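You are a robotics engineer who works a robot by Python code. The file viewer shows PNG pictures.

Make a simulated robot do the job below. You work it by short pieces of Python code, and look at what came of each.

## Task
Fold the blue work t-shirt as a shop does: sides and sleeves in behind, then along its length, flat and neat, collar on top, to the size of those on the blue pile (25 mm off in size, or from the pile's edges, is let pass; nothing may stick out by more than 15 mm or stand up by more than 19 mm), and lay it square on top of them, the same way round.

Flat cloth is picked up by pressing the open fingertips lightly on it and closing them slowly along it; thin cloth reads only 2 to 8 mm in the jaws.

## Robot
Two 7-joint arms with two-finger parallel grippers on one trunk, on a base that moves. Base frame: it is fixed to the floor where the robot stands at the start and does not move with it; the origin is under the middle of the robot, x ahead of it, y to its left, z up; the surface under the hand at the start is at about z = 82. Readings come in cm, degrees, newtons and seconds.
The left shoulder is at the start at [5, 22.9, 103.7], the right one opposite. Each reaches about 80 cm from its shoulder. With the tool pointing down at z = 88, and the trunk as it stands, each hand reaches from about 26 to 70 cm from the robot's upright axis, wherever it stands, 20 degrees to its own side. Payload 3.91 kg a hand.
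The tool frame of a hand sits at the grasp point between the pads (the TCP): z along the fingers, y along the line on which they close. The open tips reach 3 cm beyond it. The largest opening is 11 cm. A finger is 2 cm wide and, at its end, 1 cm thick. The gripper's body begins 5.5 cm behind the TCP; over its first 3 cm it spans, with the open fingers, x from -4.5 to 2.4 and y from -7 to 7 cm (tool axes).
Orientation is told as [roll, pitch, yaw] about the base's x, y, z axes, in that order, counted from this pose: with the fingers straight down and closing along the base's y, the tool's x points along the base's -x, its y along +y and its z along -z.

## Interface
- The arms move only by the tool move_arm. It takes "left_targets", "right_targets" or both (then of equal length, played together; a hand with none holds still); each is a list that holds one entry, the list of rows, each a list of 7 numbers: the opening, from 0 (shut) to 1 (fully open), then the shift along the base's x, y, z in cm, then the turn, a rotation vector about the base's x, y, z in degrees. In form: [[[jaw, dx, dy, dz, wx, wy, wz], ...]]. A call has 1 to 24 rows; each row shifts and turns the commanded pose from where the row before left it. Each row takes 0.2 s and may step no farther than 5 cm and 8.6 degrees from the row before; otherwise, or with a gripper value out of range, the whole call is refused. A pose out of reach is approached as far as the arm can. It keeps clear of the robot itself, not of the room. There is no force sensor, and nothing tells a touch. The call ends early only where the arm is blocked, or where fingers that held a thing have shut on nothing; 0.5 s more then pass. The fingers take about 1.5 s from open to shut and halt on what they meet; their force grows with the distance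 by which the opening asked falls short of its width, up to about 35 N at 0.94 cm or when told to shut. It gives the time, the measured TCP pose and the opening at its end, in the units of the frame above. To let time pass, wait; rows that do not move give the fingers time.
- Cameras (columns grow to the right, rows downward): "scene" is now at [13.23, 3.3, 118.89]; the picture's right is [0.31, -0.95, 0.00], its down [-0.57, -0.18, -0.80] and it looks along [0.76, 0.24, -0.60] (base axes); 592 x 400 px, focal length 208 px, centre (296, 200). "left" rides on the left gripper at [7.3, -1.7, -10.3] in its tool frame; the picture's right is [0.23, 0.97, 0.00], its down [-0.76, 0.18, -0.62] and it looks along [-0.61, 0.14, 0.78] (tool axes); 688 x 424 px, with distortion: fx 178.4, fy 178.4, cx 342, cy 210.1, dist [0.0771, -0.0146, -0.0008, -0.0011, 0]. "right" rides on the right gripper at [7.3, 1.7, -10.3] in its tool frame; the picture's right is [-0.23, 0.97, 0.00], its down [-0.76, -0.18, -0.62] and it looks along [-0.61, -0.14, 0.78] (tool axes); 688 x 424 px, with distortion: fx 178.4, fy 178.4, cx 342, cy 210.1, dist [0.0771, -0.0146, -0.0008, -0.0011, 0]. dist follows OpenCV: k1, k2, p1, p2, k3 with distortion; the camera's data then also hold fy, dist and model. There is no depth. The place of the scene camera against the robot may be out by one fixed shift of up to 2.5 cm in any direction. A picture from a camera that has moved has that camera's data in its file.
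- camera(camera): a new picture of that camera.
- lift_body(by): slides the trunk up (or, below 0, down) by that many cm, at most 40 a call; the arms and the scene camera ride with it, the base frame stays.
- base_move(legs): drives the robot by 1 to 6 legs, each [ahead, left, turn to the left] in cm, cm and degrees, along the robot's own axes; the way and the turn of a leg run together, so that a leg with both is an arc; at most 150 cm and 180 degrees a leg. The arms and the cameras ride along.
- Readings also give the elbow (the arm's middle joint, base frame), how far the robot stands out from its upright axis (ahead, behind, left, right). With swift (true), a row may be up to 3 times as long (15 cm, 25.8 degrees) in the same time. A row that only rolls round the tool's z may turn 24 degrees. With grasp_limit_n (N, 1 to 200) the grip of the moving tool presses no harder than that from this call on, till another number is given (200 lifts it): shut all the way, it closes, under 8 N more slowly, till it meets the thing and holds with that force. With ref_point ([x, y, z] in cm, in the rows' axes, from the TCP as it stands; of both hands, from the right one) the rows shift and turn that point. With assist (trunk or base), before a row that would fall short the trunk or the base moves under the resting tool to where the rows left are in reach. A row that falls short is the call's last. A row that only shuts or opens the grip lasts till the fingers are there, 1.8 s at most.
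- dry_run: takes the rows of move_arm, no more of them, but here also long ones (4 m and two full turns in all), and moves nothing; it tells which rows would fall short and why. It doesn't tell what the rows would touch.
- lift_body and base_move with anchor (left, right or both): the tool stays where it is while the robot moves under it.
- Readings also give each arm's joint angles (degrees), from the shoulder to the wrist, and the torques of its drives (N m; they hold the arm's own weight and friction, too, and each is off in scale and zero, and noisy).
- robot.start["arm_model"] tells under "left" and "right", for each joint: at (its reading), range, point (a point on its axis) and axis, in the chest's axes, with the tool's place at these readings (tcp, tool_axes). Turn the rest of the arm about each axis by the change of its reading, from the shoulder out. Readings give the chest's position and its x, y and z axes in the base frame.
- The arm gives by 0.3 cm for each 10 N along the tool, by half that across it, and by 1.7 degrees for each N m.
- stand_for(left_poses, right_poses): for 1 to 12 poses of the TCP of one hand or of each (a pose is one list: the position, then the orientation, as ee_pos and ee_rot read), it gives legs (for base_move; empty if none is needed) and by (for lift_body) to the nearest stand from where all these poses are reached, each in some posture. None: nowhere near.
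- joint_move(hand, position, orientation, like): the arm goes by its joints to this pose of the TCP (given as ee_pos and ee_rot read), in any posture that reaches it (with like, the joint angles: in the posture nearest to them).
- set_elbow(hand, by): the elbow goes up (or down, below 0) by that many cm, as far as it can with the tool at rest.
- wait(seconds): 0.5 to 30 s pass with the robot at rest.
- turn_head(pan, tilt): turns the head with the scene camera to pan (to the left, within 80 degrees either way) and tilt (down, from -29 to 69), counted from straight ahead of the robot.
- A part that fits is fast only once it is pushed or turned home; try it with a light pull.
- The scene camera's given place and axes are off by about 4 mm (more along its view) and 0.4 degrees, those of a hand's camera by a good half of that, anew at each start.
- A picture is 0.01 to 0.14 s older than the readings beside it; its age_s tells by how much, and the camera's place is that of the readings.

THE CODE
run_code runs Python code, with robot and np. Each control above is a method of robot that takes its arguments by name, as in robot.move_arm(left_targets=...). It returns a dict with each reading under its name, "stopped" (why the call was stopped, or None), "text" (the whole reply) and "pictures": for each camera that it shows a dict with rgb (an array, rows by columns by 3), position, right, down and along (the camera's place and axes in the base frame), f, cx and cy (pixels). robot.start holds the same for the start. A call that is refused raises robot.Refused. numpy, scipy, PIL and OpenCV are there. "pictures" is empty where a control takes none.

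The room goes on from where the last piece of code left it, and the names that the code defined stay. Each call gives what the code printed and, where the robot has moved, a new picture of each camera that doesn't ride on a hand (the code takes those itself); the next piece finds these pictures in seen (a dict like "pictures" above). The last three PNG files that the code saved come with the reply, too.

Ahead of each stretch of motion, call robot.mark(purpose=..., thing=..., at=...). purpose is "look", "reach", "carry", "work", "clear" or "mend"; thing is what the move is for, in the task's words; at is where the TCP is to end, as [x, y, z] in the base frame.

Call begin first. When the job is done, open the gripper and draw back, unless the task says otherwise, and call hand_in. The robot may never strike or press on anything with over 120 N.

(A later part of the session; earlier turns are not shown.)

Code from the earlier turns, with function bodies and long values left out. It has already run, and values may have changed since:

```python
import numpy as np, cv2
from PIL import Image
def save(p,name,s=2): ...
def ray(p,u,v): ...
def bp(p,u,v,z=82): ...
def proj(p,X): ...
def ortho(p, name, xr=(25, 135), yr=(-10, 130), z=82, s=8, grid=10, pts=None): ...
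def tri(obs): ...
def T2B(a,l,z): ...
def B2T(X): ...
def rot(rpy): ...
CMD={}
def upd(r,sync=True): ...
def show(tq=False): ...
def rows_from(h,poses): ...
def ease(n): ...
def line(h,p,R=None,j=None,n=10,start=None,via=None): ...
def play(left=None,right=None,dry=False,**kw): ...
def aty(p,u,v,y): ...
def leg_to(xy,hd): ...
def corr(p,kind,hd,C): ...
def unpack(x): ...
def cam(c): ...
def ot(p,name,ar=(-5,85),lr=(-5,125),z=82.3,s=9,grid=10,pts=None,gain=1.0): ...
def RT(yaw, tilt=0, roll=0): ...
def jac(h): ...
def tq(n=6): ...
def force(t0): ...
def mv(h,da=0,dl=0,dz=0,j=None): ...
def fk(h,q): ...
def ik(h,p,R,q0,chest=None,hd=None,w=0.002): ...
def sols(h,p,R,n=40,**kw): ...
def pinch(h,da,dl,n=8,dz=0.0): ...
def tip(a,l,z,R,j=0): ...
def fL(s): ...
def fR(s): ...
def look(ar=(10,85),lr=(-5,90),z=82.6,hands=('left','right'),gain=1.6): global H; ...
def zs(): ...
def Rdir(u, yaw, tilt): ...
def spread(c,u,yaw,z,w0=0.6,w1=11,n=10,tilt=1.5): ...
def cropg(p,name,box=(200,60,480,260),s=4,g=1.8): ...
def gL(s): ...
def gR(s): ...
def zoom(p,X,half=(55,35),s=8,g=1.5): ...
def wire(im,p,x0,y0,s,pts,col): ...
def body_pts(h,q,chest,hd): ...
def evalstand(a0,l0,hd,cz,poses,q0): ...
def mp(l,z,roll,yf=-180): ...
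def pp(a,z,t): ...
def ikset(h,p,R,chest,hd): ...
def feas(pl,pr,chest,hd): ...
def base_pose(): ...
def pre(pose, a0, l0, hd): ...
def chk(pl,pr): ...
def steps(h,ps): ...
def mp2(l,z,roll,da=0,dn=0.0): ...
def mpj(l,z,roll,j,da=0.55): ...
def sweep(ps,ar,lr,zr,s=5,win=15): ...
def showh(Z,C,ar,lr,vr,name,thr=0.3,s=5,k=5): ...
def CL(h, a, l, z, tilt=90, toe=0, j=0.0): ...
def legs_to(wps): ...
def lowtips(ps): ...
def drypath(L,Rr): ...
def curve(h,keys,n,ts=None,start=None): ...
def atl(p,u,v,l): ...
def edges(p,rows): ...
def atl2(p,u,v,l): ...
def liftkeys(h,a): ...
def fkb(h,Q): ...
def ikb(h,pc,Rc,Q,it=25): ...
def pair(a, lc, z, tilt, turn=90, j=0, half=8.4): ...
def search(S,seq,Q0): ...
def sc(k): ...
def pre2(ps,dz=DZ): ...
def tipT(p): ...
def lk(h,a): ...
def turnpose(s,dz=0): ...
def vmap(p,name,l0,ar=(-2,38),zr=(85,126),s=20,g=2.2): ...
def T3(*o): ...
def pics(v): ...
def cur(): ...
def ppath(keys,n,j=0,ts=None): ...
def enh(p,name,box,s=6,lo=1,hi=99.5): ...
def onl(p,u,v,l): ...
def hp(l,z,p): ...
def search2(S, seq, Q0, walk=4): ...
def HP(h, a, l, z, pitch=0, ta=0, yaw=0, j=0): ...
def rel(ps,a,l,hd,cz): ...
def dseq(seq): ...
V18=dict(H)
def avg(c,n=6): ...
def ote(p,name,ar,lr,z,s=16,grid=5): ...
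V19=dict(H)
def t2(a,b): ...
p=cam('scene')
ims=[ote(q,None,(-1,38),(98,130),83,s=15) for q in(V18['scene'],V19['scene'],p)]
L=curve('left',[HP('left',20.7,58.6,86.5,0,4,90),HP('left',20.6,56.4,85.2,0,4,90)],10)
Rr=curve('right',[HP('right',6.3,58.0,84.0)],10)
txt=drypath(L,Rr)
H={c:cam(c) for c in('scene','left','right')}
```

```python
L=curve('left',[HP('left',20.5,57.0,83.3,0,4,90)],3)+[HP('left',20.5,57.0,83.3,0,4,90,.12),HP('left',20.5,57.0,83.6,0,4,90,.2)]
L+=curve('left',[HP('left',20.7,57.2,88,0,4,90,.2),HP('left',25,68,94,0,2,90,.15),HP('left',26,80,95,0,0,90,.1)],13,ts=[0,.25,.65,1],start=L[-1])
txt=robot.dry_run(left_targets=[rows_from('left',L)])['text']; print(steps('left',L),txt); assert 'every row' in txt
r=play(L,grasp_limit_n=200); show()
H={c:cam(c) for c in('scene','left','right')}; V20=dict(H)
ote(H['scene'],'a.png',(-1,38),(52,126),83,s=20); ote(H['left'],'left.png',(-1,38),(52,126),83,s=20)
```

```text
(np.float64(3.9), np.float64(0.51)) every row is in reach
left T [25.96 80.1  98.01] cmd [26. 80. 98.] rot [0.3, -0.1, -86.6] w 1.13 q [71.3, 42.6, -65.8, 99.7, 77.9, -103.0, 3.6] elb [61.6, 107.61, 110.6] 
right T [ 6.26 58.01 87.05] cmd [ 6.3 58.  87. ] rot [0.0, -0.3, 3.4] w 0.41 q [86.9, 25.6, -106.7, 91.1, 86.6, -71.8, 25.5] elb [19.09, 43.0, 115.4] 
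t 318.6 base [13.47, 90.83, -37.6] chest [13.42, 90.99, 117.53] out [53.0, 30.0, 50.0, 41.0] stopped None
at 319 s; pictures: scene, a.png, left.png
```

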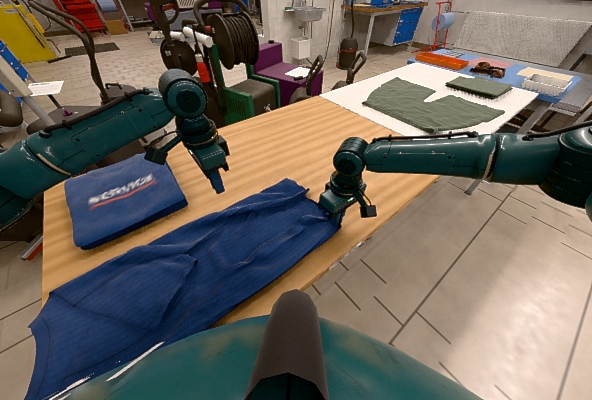

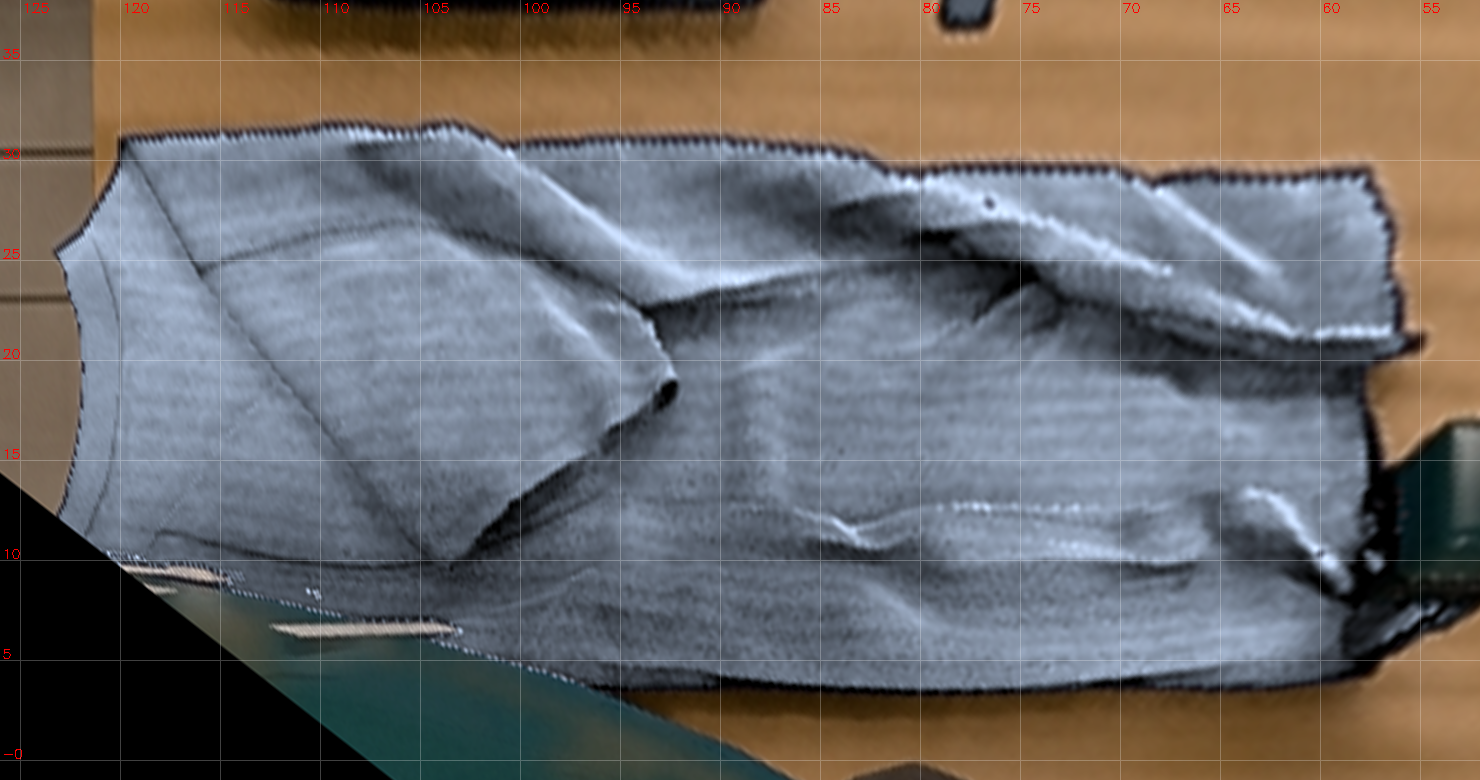

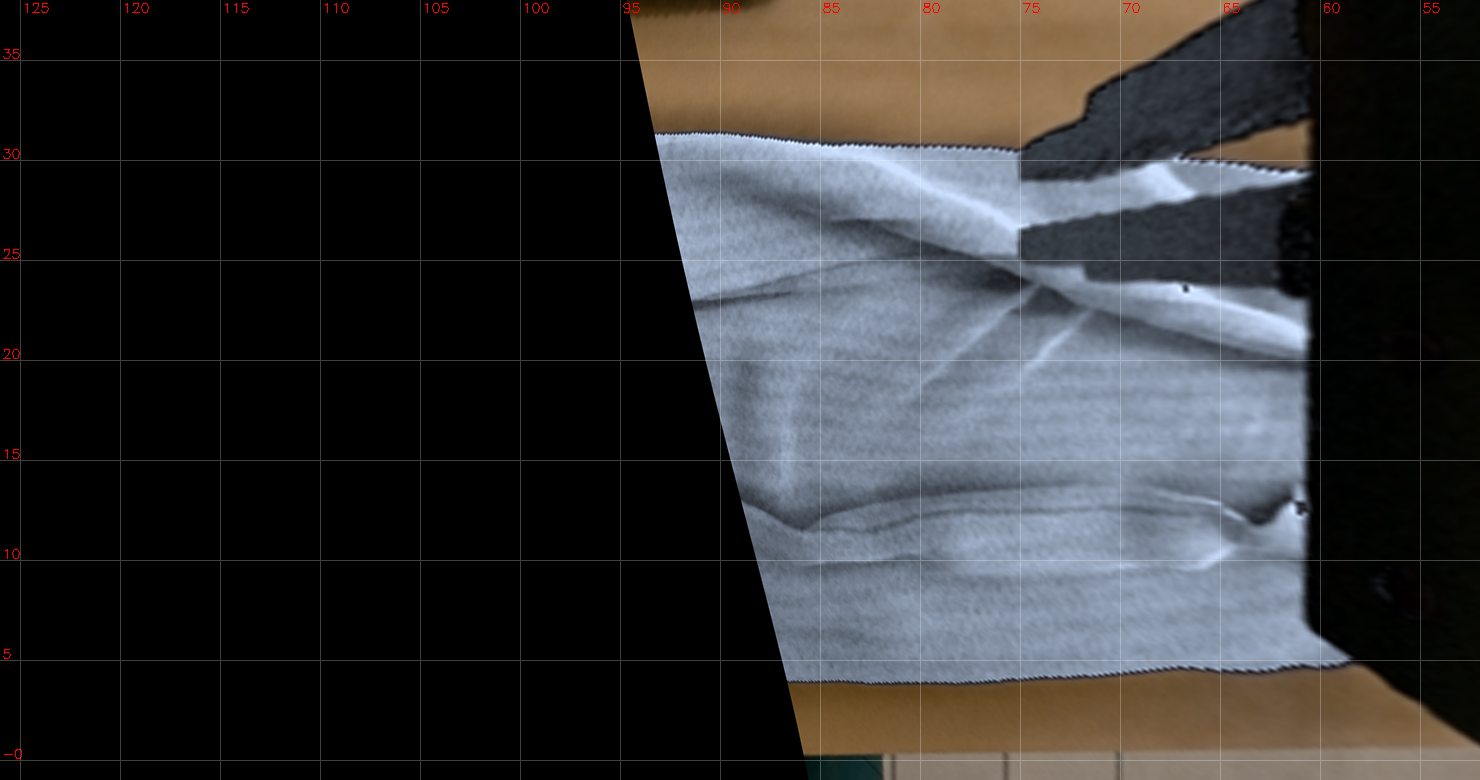

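```python
sp=spread((27.95,81.5),(-1,0),-90,85.68,w0=3.4,w1=7.4,n=8,tilt=1.5)
L=line('left',sp[0][0],sp[0][1],sp[0][2],8,via=sp[0][0]+[0,0,6])+[sp[0]]+sp[1:]+[sp[-1]]
txt=robot.dry_run(left_targets=[rows_from('left',L)])['text']; print(steps('left',L),txt); assert 'every row' in txt
robot.mark(purpose='mend',thing='left flap of the blue work t-shirt',at=[float(x) for x in sp[-1][0]])
T0=tq(); r=play(L); show(); print(force(T0))
H={c:cam(c) for c in('scene','left','right')}
ote(H['scene'],'a.png',(-1,38),(52,110),83,s=20); ote(H['left'],'left.png',(10,38),(60,95),83,s=30)
```

```text
(np.float64(1.96), np.float64(0.23)) every row is in reach
left T [25.94 81.68 85.84] cmd [25.95 81.5  85.73] rot [-1.4, -0.3, -86.5] w 7.43 q [59.7, 44.5, -71.5, 96.6, 70.0, -88.6, -0.2] elb [60.09, 109.79, 106.2] 
right T [ 6.26 58.02 87.06] cmd [ 6.3 58.  87. ] rot [0.0, -0.3, 3.4] w 0.41 q [87.0, 25.6, -106.6, 91.1, 86.6, -71.9, 25.5] elb [19.1, 43.0, 115.31] 
t 322.4 base [13.47, 90.83, -37.6] chest [13.42, 91.01, 117.43] out [52.0, 30.0, 50.0, 41.0] stopped None
{'left': array([ 5.7, -2.5,  0.4]), 'right': array([0.2, 0.5, 0.2])}
at 322 s; pictures: scene, a.png, left.png
```

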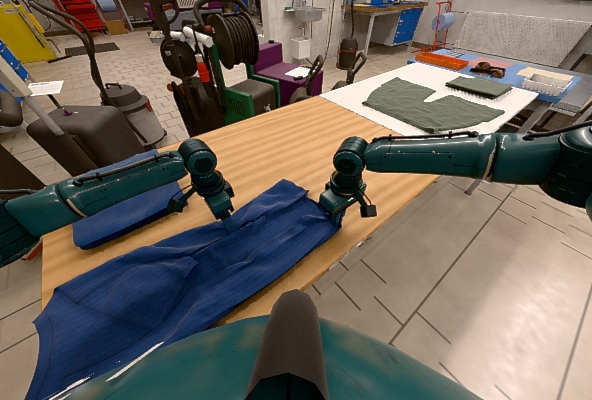

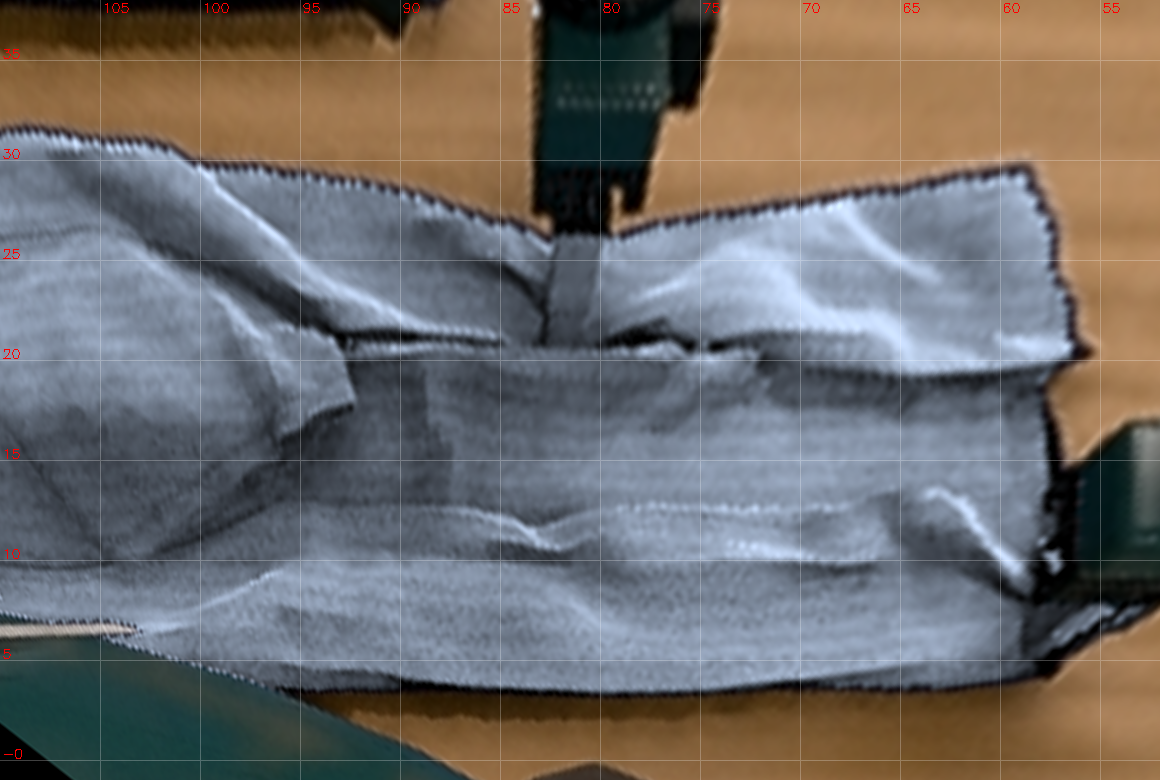

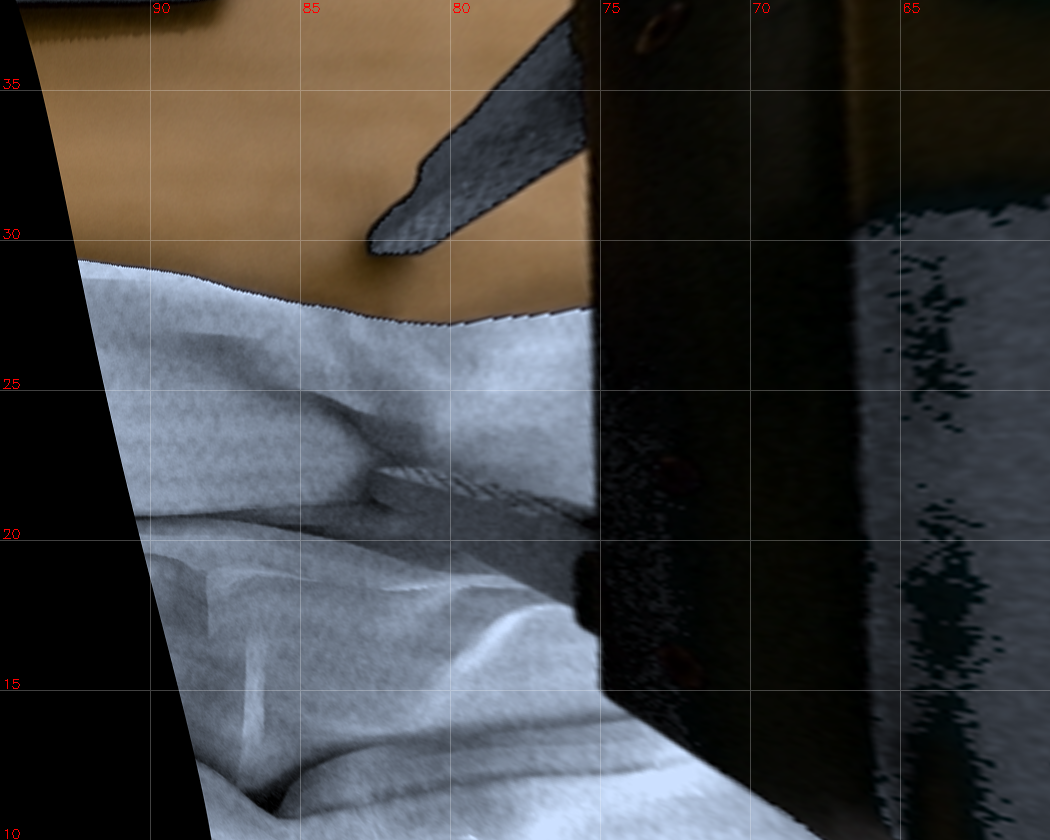

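```python
L=[mv('left',da=3.9*s) for s in ease(6)]+[mv('left',da=3.9)]
L+=[mv('left',da=3.9,dz=z) for z in(0.8,2.4,4.5)]
L+=curve('left',[HP('left',28,68,94,0,0,50,.55),HP('left',25.5,57.5,92,0,0,0,.55)],14,start=L[-1])
txt=robot.dry_run(left_targets=[rows_from('left',L)])['text']; print(steps('left',L),txt)
if 'every row' not in txt:
    L=L[:10]+curve('left',[HP('left',28,68,94,5,5,50,.55),HP('left',25.5,57.5,92,10,8,0,.55)],14,start=L[9]); txt=robot.dry_run(left_targets=[rows_from('left',L)])['text']; print(txt)
assert 'every row' in txt
r=play(L); show()
H={c:cam(c) for c in('scene','left','right')}
ote(H['scene'],'a.png',(-1,38),(52,126),83,s=20); ote(H['left'],'left.png',(2,38),(50,90),83,s=26)
```

```text
(np.float64(2.47), np.float64(8.89)) every row is in reach
Traceback (most recent call last):
  File "code122", line 8, in <module>
    r=play(L); show()
  File "code5", line 39, in play
    r=robot.move_arm(**a,**kw); upd(r,sync=False)
Refused: row 18 steps farther than a row can; nothing moved
at 323 s; pictures: scene
```

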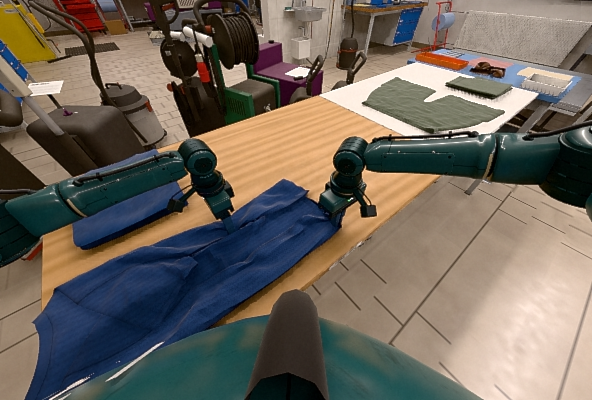

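```python
L=L[:10]+curve('left',[HP('left',28,70,93.5,0,0,45,.55)],8,start=L[9])
txt=robot.dry_run(left_targets=[rows_from('left',L)])['text']; print(steps('left',L),txt); assert 'every row' in txt
r=play(L); show()
H={c:cam(c) for c in('scene','left','right')}
ote(H['scene'],'a.png',(-1,38),(52,126),83,s=20); ote(H['left'],'left.png',(2,38),(50,100),83,s=26)
```

```text
(np.float64(2.1), np.float64(6.95)) every row is in reach
left T [27.96 70.16 96.56] cmd [28.  70.  96.5] rot [-0.1, -0.1, -131.7] w 6.05 q [77.3, 25.0, -72.3, 73.6, 75.5, -98.2, -48.3] elb [60.71, 97.8, 111.81] 
right T [ 6.27 58.03 87.05] cmd [ 6.3 58.  87. ] rot [0.0, -0.3, 3.5] w 0.41 q [86.9, 25.6, -106.7, 91.1, 86.6, -71.8, 25.5] elb [19.08, 42.99, 115.39] 
t 326.6 base [13.47, 90.83, -37.6] chest [13.44, 91.0, 117.55] out [61.0, 30.0, 41.0, 41.0] stopped None
at 327 s; pictures: scene, a.png, left.png
```

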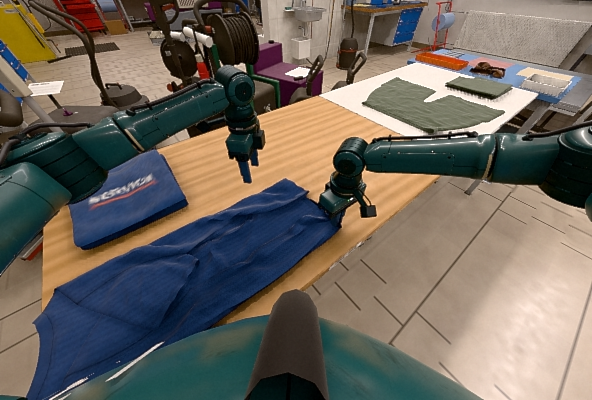

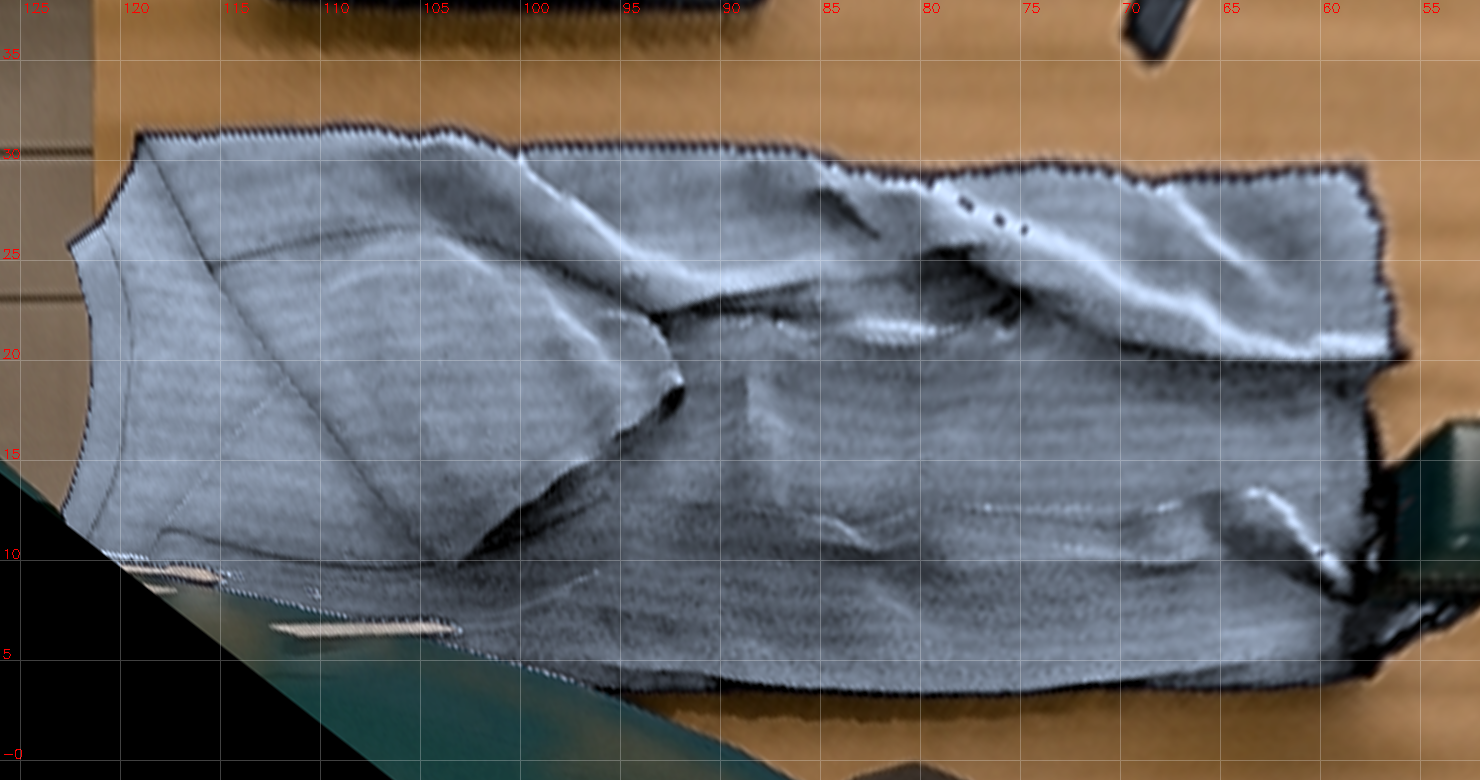

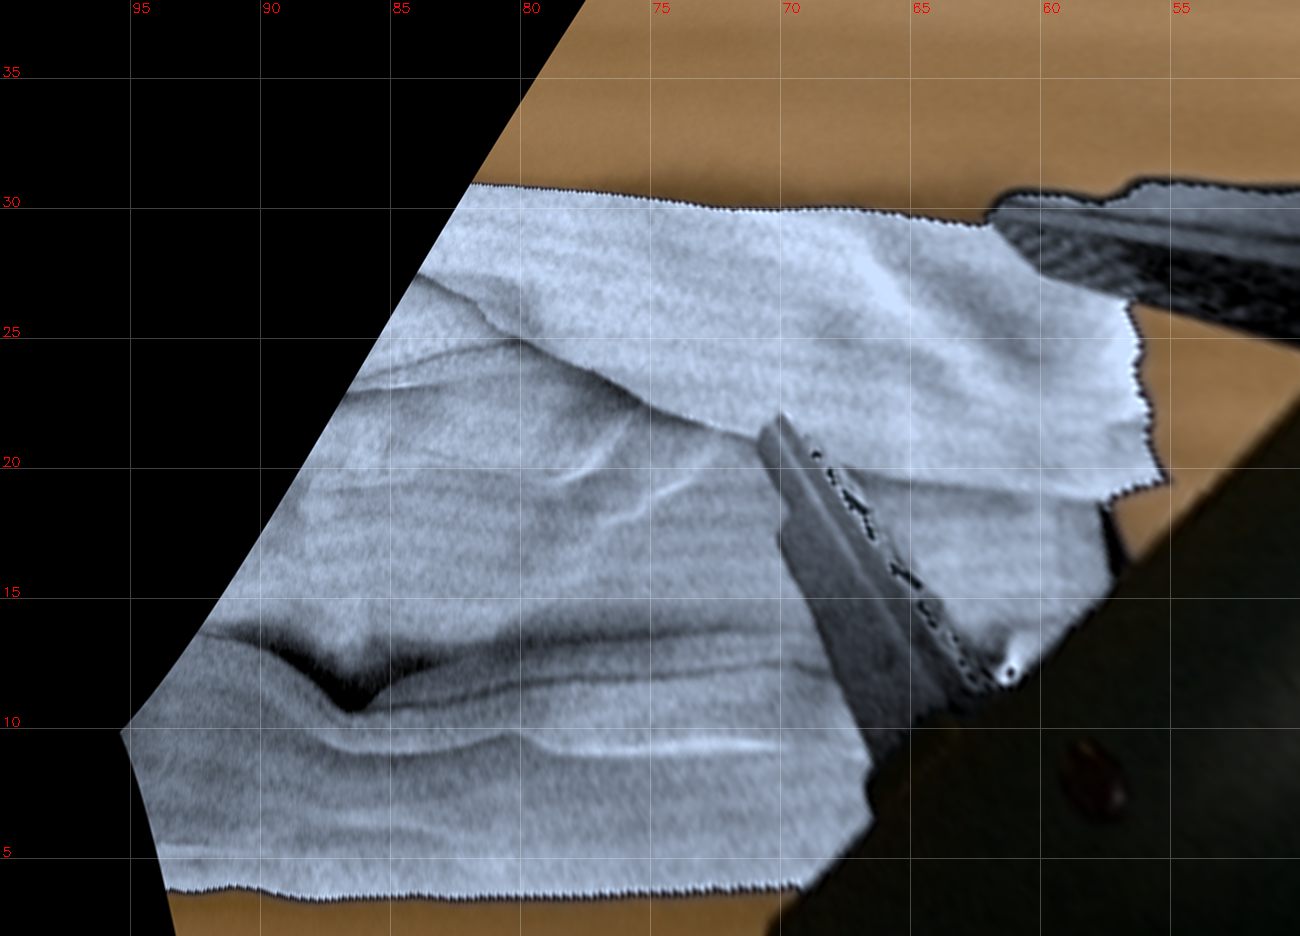

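```python
Rr=curve('right',[HP('right',6.2,57.2,83.2,-24)],6)+[HP('right',6.2,57.2,83.4,-24,j=.08),HP('right',6.2,57.0,83.7,-24,j=.16)]
Rr+=curve('right',[HP('right',6.2,55.2,86.5,-20,j=.2),HP('right',11.5,59.5,92,0,j=.35)],10,ts=[0,.35,1],start=Rr[-1])
txt=robot.dry_run(right_targets=[rows_from('right',Rr)])['text']; print(steps('right',Rr),txt); chk([CMD['left']]*len(Rr),Rr); assert 'every row' in txt
robot.mark(purpose='mend',thing='right flap of the blue work t-shirt',at=[float(x) for x in HP('right',13,61,83)[0]])
r=play(None,Rr); show()
H={c:cam(c) for c in('scene','left','right')}; V21=dict(H)
ote(H['scene'],'a.png',(-1,33),(50,100),83,s=26); ote(H['right'],'right.png',(-1,33),(50,100),83,s=26); ote(H['left'],'left.png',(-1,33),(50,100),83,s=26)
```

```text
(np.float64(1.86), np.float64(4.89)) every row is in reach
arm gap [16, 17, 18, 18, 18, 18, 15, 11, 8]
left T [27.95 70.14 96.55] cmd [28.  70.  96.5] rot [-0.1, -0.1, -131.6] w 6.05 q [77.3, 25.0, -72.2, 73.7, 75.6, -98.3, -48.2] elb [60.7, 97.9, 111.69] 
right T [11.43 59.47 95.01] cmd [11.5 59.5 95. ] rot [-0.1, 0.0, 3.2] w 3.89 q [94.2, 17.4, -102.3, 82.2, 95.4, -79.7, 23.1] elb [22.8, 45.51, 119.19] 
t 330.6 base [13.47, 90.83, -37.6] chest [13.41, 90.96, 117.43] out [61.0, 30.0, 41.0, 37.0] stopped None
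at 331 s; pictures: scene, a.png, right.png, left.png
```

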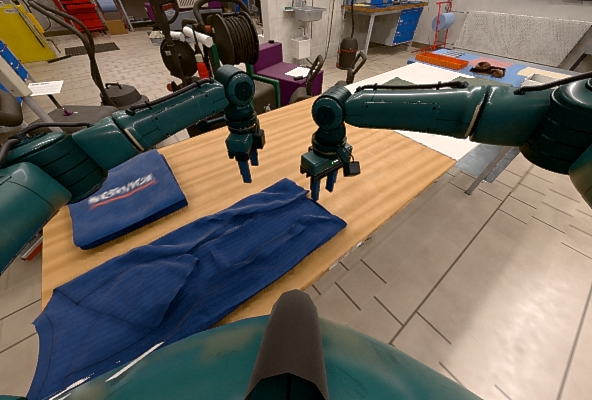

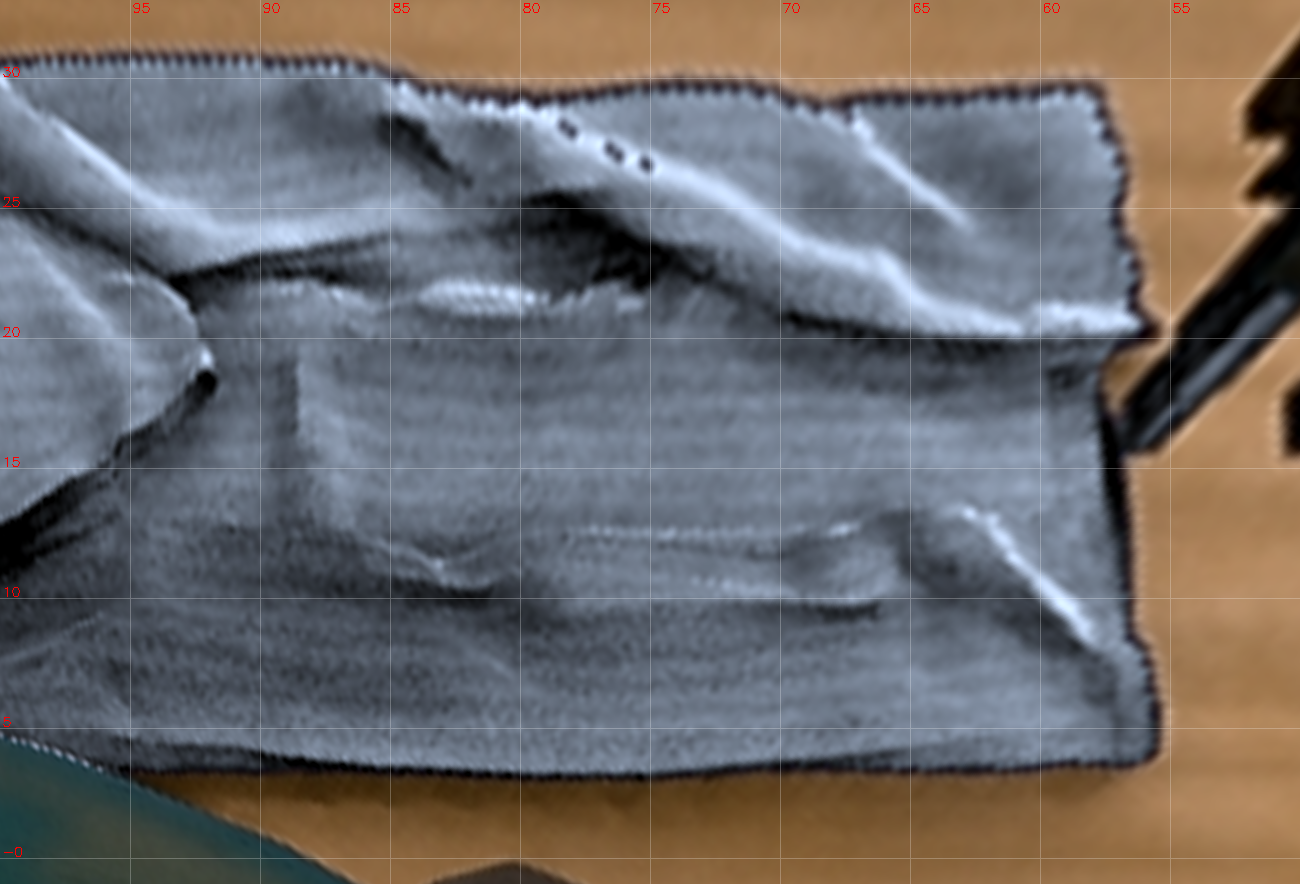

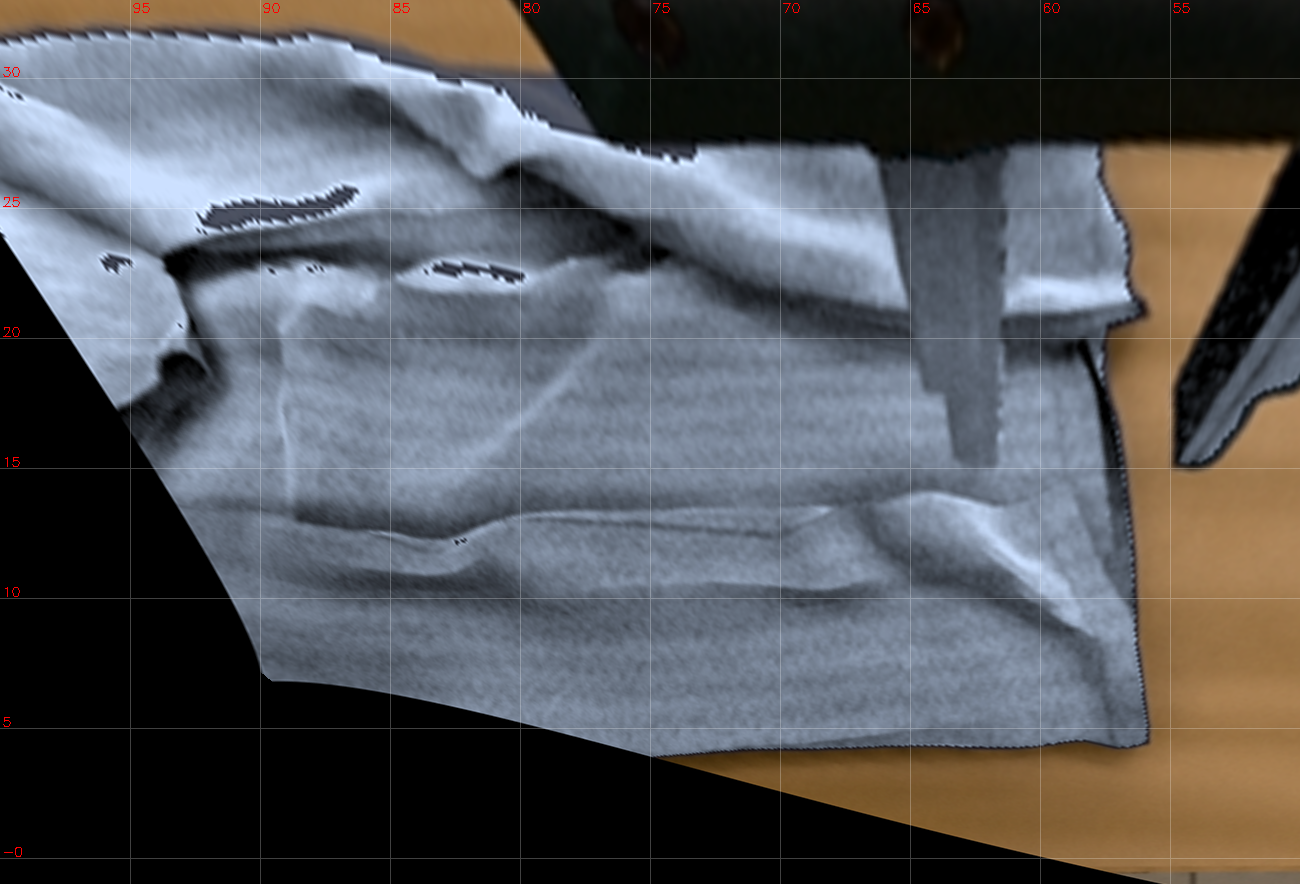

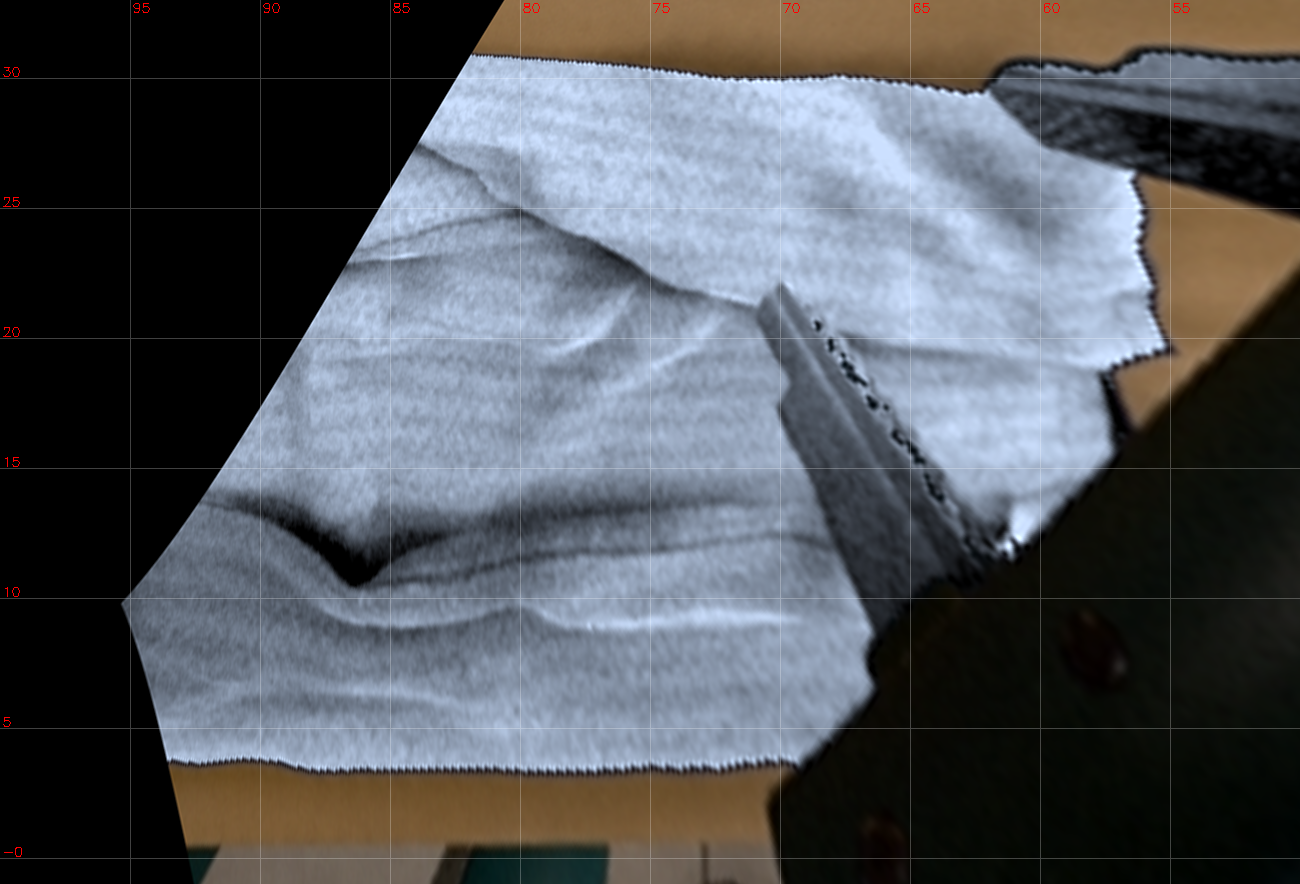

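```python
def scoop(h,a,lB,w0=5.6,zB=82.5,dz=0.48,n=9,ta=0):
    out=[]
    for w in list(np.linspace(w0,0,n+1)):
        t=np.degrees(np.arcsin(dz/(max(w,2.4)+1))); ww=max(w,.5)
        out.append(HP(h,a,lB-ww/2,zB-ww/2*np.sin(np.radians(t)),-t,ta,0,w/11))
    return out
SL=scoop('left',24.6,61.3); SR=scoop('right',9.2,60.4)
def upz(p,z): return (p[0]+[0,0,z],p[1],p[2])
L=curve('left',[upz(SL[0],4.5),SL[0]],12,ts=[0,.68,1])+SL; Rr=curve('right',[upz(SR[0],4.5),SR[0]],12,ts=[0,.68,1])+SR
print(steps('left',L),drypath(L,Rr)); chk(L,Rr)
for a0,l0,hd,cz in((-23.2,95.6,-41,111),(-23,91,-38,117.4),(-23,89,-35,117.4)):
    sq=[[SL[0],SR[0]],[SL[-1],SR[-1]],pair(16.9,70,95,0,0,0,7.7),pair(16.9,80,105,0,0,0,7.7),pair(16.9,86,110,0,0,0,7.7)]
    s2=[rel(p,a0,l0,hd,cz) for p in sq]; print((a0,l0,hd,cz),dseq(s2)[:260])
```

```text
(np.float64(2.31), np.float64(6.88)) left hand would fall short: row 11 (row 11: the arm is stretched; short by 1.1 cm and 0.0 degrees; another posture of the arm reaches the last pose; with assist the robot looks for a place from which the rows are in reach)
arm gap [7, 6, 6, 5, 5, 5, 5, 5, 5, 5, 5]
(-23.2, 95.6, -41, 111) every row is in reach
(-23, 91, -38, 117.4) every row is in reach
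(-23, 89, -35, 117.4) every row is in reach
at 331 s; pictures: scene
```

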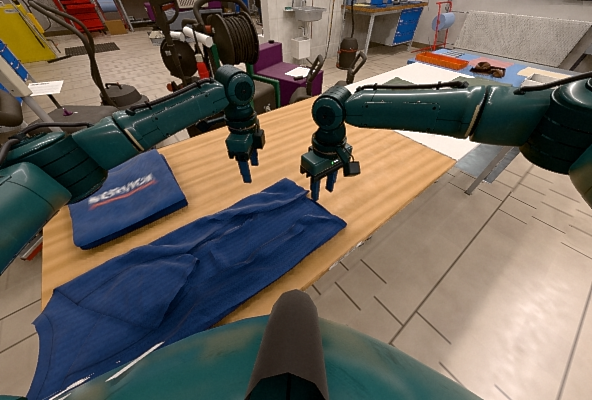

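```python
robot.mark(purpose='reach',thing='hem of the blue work t-shirt',at=[float(x) for x in SL[0][0]])
r=robot.base_move(legs=legs_to([(-23,90.5,-38)])); upd(r)
L=line('left',*upz(SL[0],5),9); Rr=line('right',*upz(SR[0],5),9); txt=drypath(L,Rr); print(steps('left',L),txt); assert 'every row' in txt
r=play(L,Rr); show()
H={c:cam(c) for c in('scene','left','right')}
ims=[ote(H[c],None,(0,34),(50,72),82.8,s=24) for c in('left','right','scene')]; Image.fromarray(np.hstack(ims)).save('a.png')
```

```text
(np.float64(1.7), np.float64(6.66)) every row is in reach
left T [24.63 58.26 90.36] cmd [24.6  58.28 90.29] rot [-4.2, 0.0, -176.6] w 5.74 q [76.9, 1.9, -79.1, 46.4, 72.7, -92.5, -98.6] elb [55.39, 83.89, 110.69] 
right T [ 9.2  57.32 90.26] cmd [ 9.2  57.38 90.29] rot [3.9, 0.1, 3.7] w 5.6 q [89.1, 23.8, -103.7, 91.9, 92.3, -74.1, 29.1] elb [22.9, 38.8, 116.5] 
t 334.1 base [13.85, 85.93, -34.5] chest [13.89, 85.89, 117.42] out [65.0, 30.0, 30.0, 40.0] stopped None
at 334 s; pictures: scene, a.png
```

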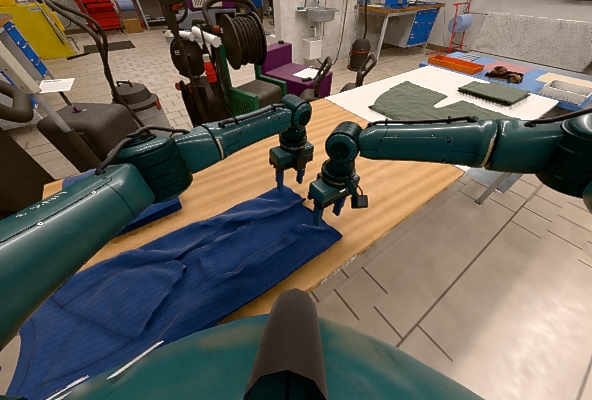

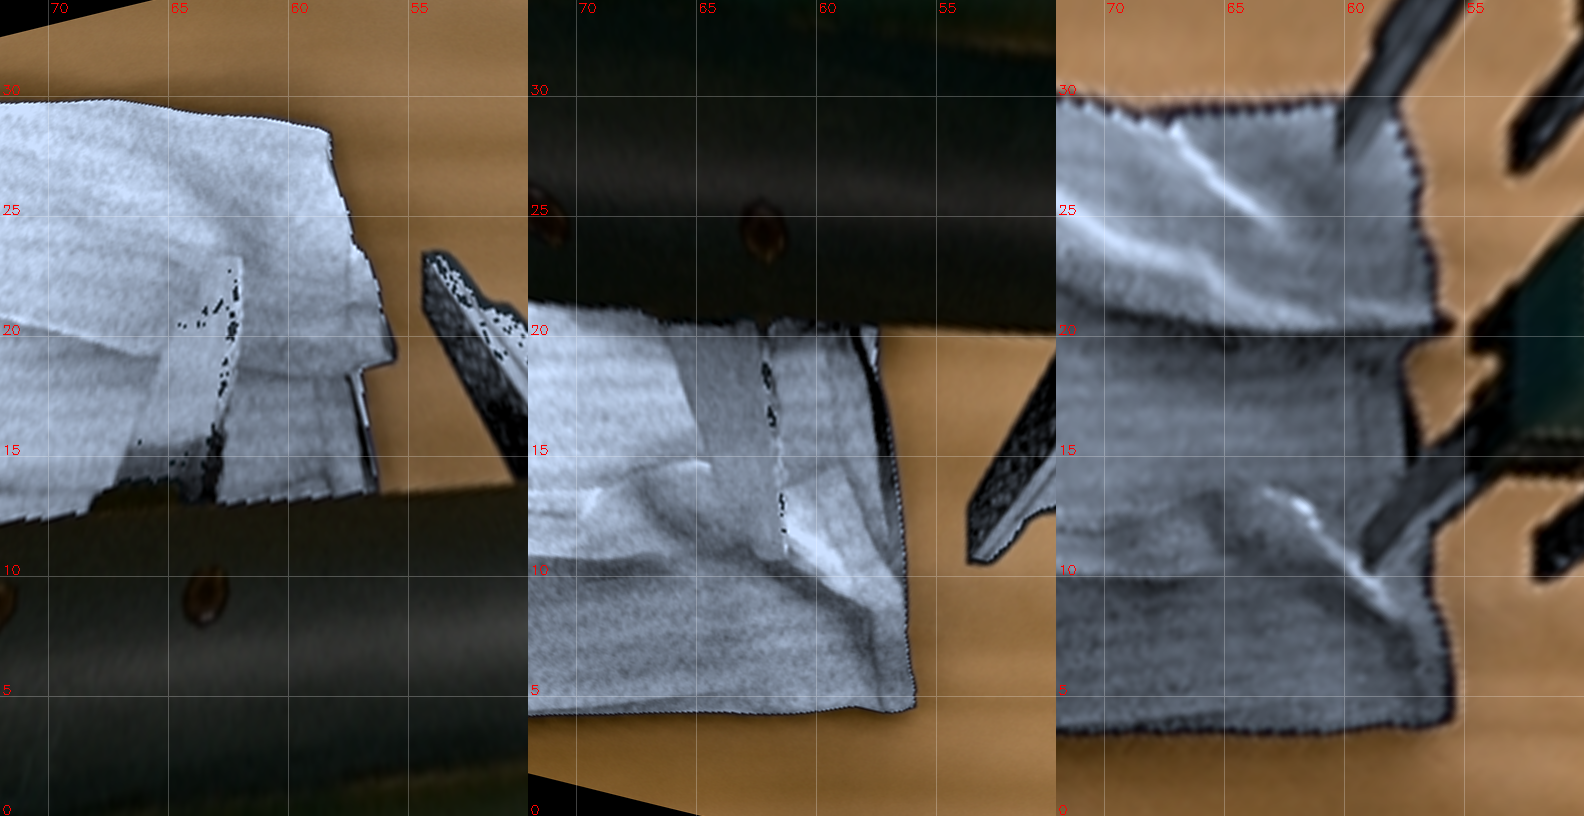

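```python
SL=scoop('left',24.4,61.9); SR=scoop('right',9.0,60.3)
L=line('left',*SL[0],6)+[SL[0]]+SL+[SL[-1]]*2; Rr=line('right',*SR[0],6)+[SR[0]]+SR+[SR[-1]]*2
txt=drypath(L,Rr); print(txt); assert 'every row' in txt
T0=tq(); r=play(L,Rr); show(); print(force(T0))
H={c:cam(c) for c in('scene','left','right')}
enh(H['left'],'left.png',(270,100,430,240),7); enh(H['right'],'right.png',(260,100,420,240),7)
```

```text
every row is in reach
left T [24.26 61.01 85.71] cmd [24.4  61.23 85.43] rot [-7.8, 0.1, -176.8] w 0.76 q [73.0, 4.6, -83.0, 49.5, 72.4, -90.9, -97.3] elb [55.8, 85.39, 108.61] 
right T [ 9.04 59.57 85.64] cmd [ 9.   59.63 85.43] rot [8.0, -0.1, 3.3] w 0.68 q [83.7, 22.1, -105.3, 89.7, 91.4, -68.3, 29.0] elb [23.39, 39.5, 113.68] 
t 343.2 base [13.85, 85.93, -34.5] chest [13.8, 85.92, 117.45] out [64.0, 30.0, 30.0, 39.0] stopped None
{'left': array([ 0.9, -2.5,  4.9]), 'right': array([ 2.5, -1.2,  7.6])}
at 343 s; pictures: scene, left.png, right.png
```

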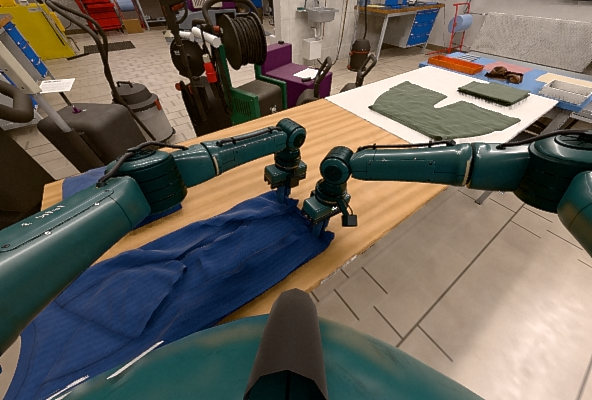

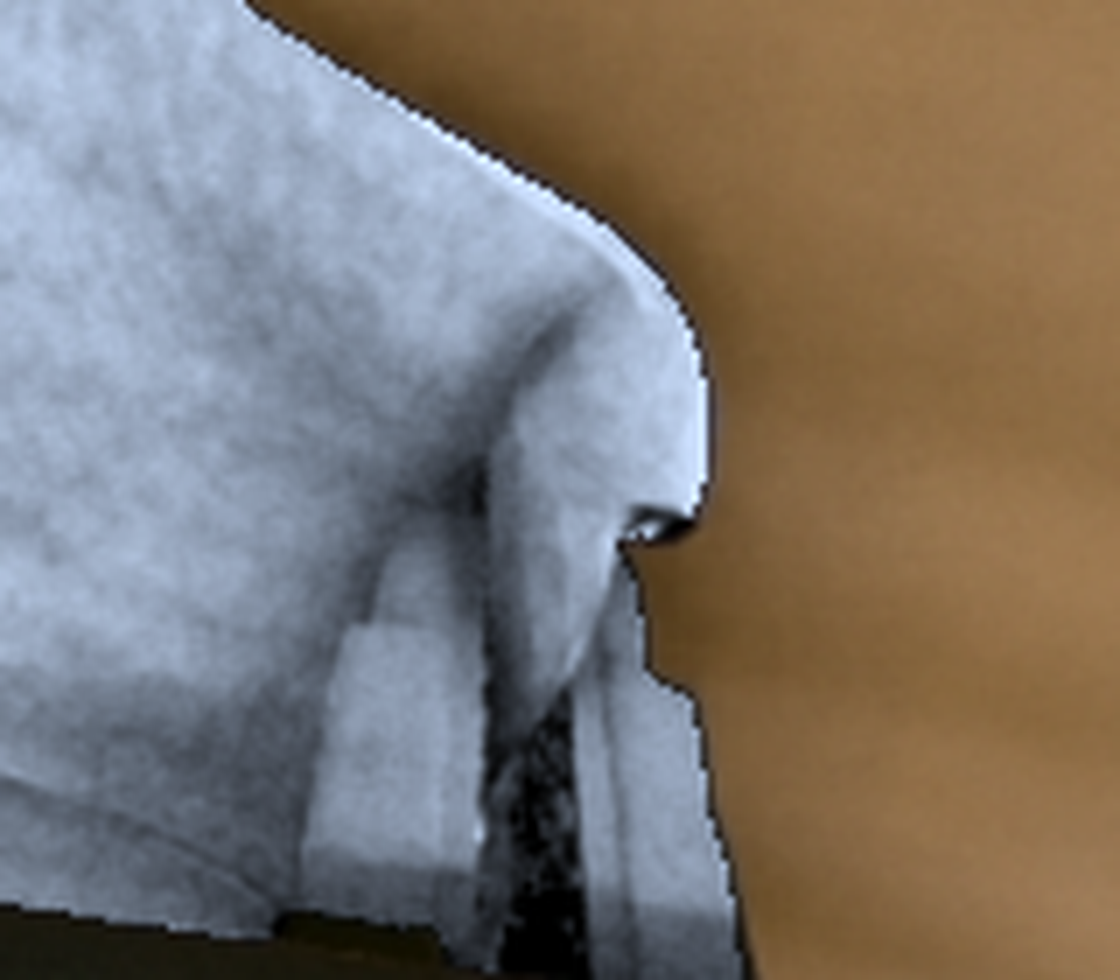

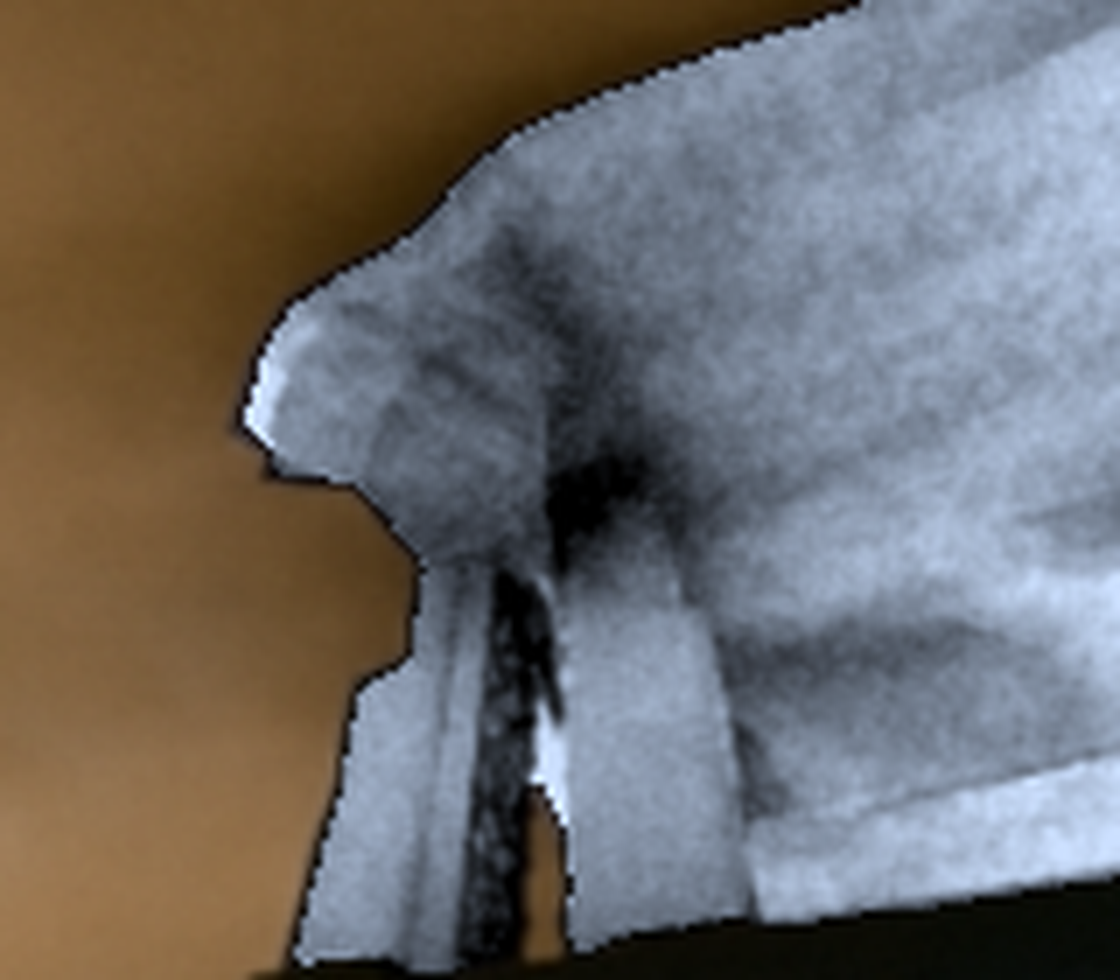

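```python
robot.mark(purpose='work',thing='blue work t-shirt (fold along its length)',at=[float(x) for x in CL('left',25.4,118,85,65)[0]])
L=curve('left',[HP('left',24.5,62.3,85.5,-7),HP('left',24.8,70,93.5,-4),HP('left',25.2,78,100,0),HP('left',25.3,83.5,103.5,0)],16,ts=[0,.18,.5,.78,1])
Rr=curve('right',[HP('right',9.1,61.0,85.5,-7),HP('right',9.4,69.3,93.5,-4),HP('right',9.7,77.8,100,0),HP('right',9.8,83.5,103.5,0)],16,ts=[0,.18,.5,.78,1])
txt=drypath(L,Rr); print(steps('left',L),txt); chk(L,Rr); assert 'every row' in txt
r=play(L,Rr); show()
if not r['stopped']:
    r=robot.lift_body(by=9); upd(r); show()
H={c:cam(c) for c in('scene','left','right')}
enh(H['left'],'left.png',(100,0,480,250),3); enh(H['right'],'right.png',(210,0,590,250),3); enh(H['scene'],'s.png',(0,150,300,400),4)
```

```text
(np.float64(3.08), np.float64(1.11)) every row is in reach
arm gap [6, 6, 6, 6, 6, 7, 7, 6]
left T [ 25.22  83.48 106.48] cmd [ 25.3  83.5 106.5] rot [0.1, 0.2, -176.5] w 0.68 q [89.2, 54.6, -74.1, 110.0, 94.7, -104.4, -86.0] elb [60.8, 110.68, 117.78] 
right T [  9.8   83.48 106.49] cmd [  9.8  83.5 106.5] rot [0.2, -0.1, 3.4] w 0.47 q [106.3, -10.5, -89.0, 90.2, 106.0, -87.8, 62.6] elb [33.1, 54.1, 125.99] 
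t 346.9 base [13.85, 85.93, -34.5] chest [13.87, 85.89, 117.55] out [50.0, 30.0, 54.0, 30.0] stopped None
left T [ 25.23  83.45 115.42] cmd [ 25.23  83.45 115.42] rot [0.0, 0.1, -176.5] w 0.68 q [89.3, 54.5, -74.1, 109.9, 94.8, -104.5, -86.0] elb [60.8, 110.6, 126.71] 
right T [  9.83  83.5  115.41] cmd [  9.83  83.5  115.41] rot [0.2, -0.1, 3.4] w 0.47 q [106.7, -10.5, -89.3, 90.1, 106.4, -87.4, 62.4] elb [33.11, 54.09, 135.09] 
t 348.6 base [13.85, 85.93, -34.5] chest [13.9, 85.87, 126.43] out [50.0, 30.0, 54.0, 30.0] stopped None
at 349 s; pictures: scene, left.png, right.png, s.png
```

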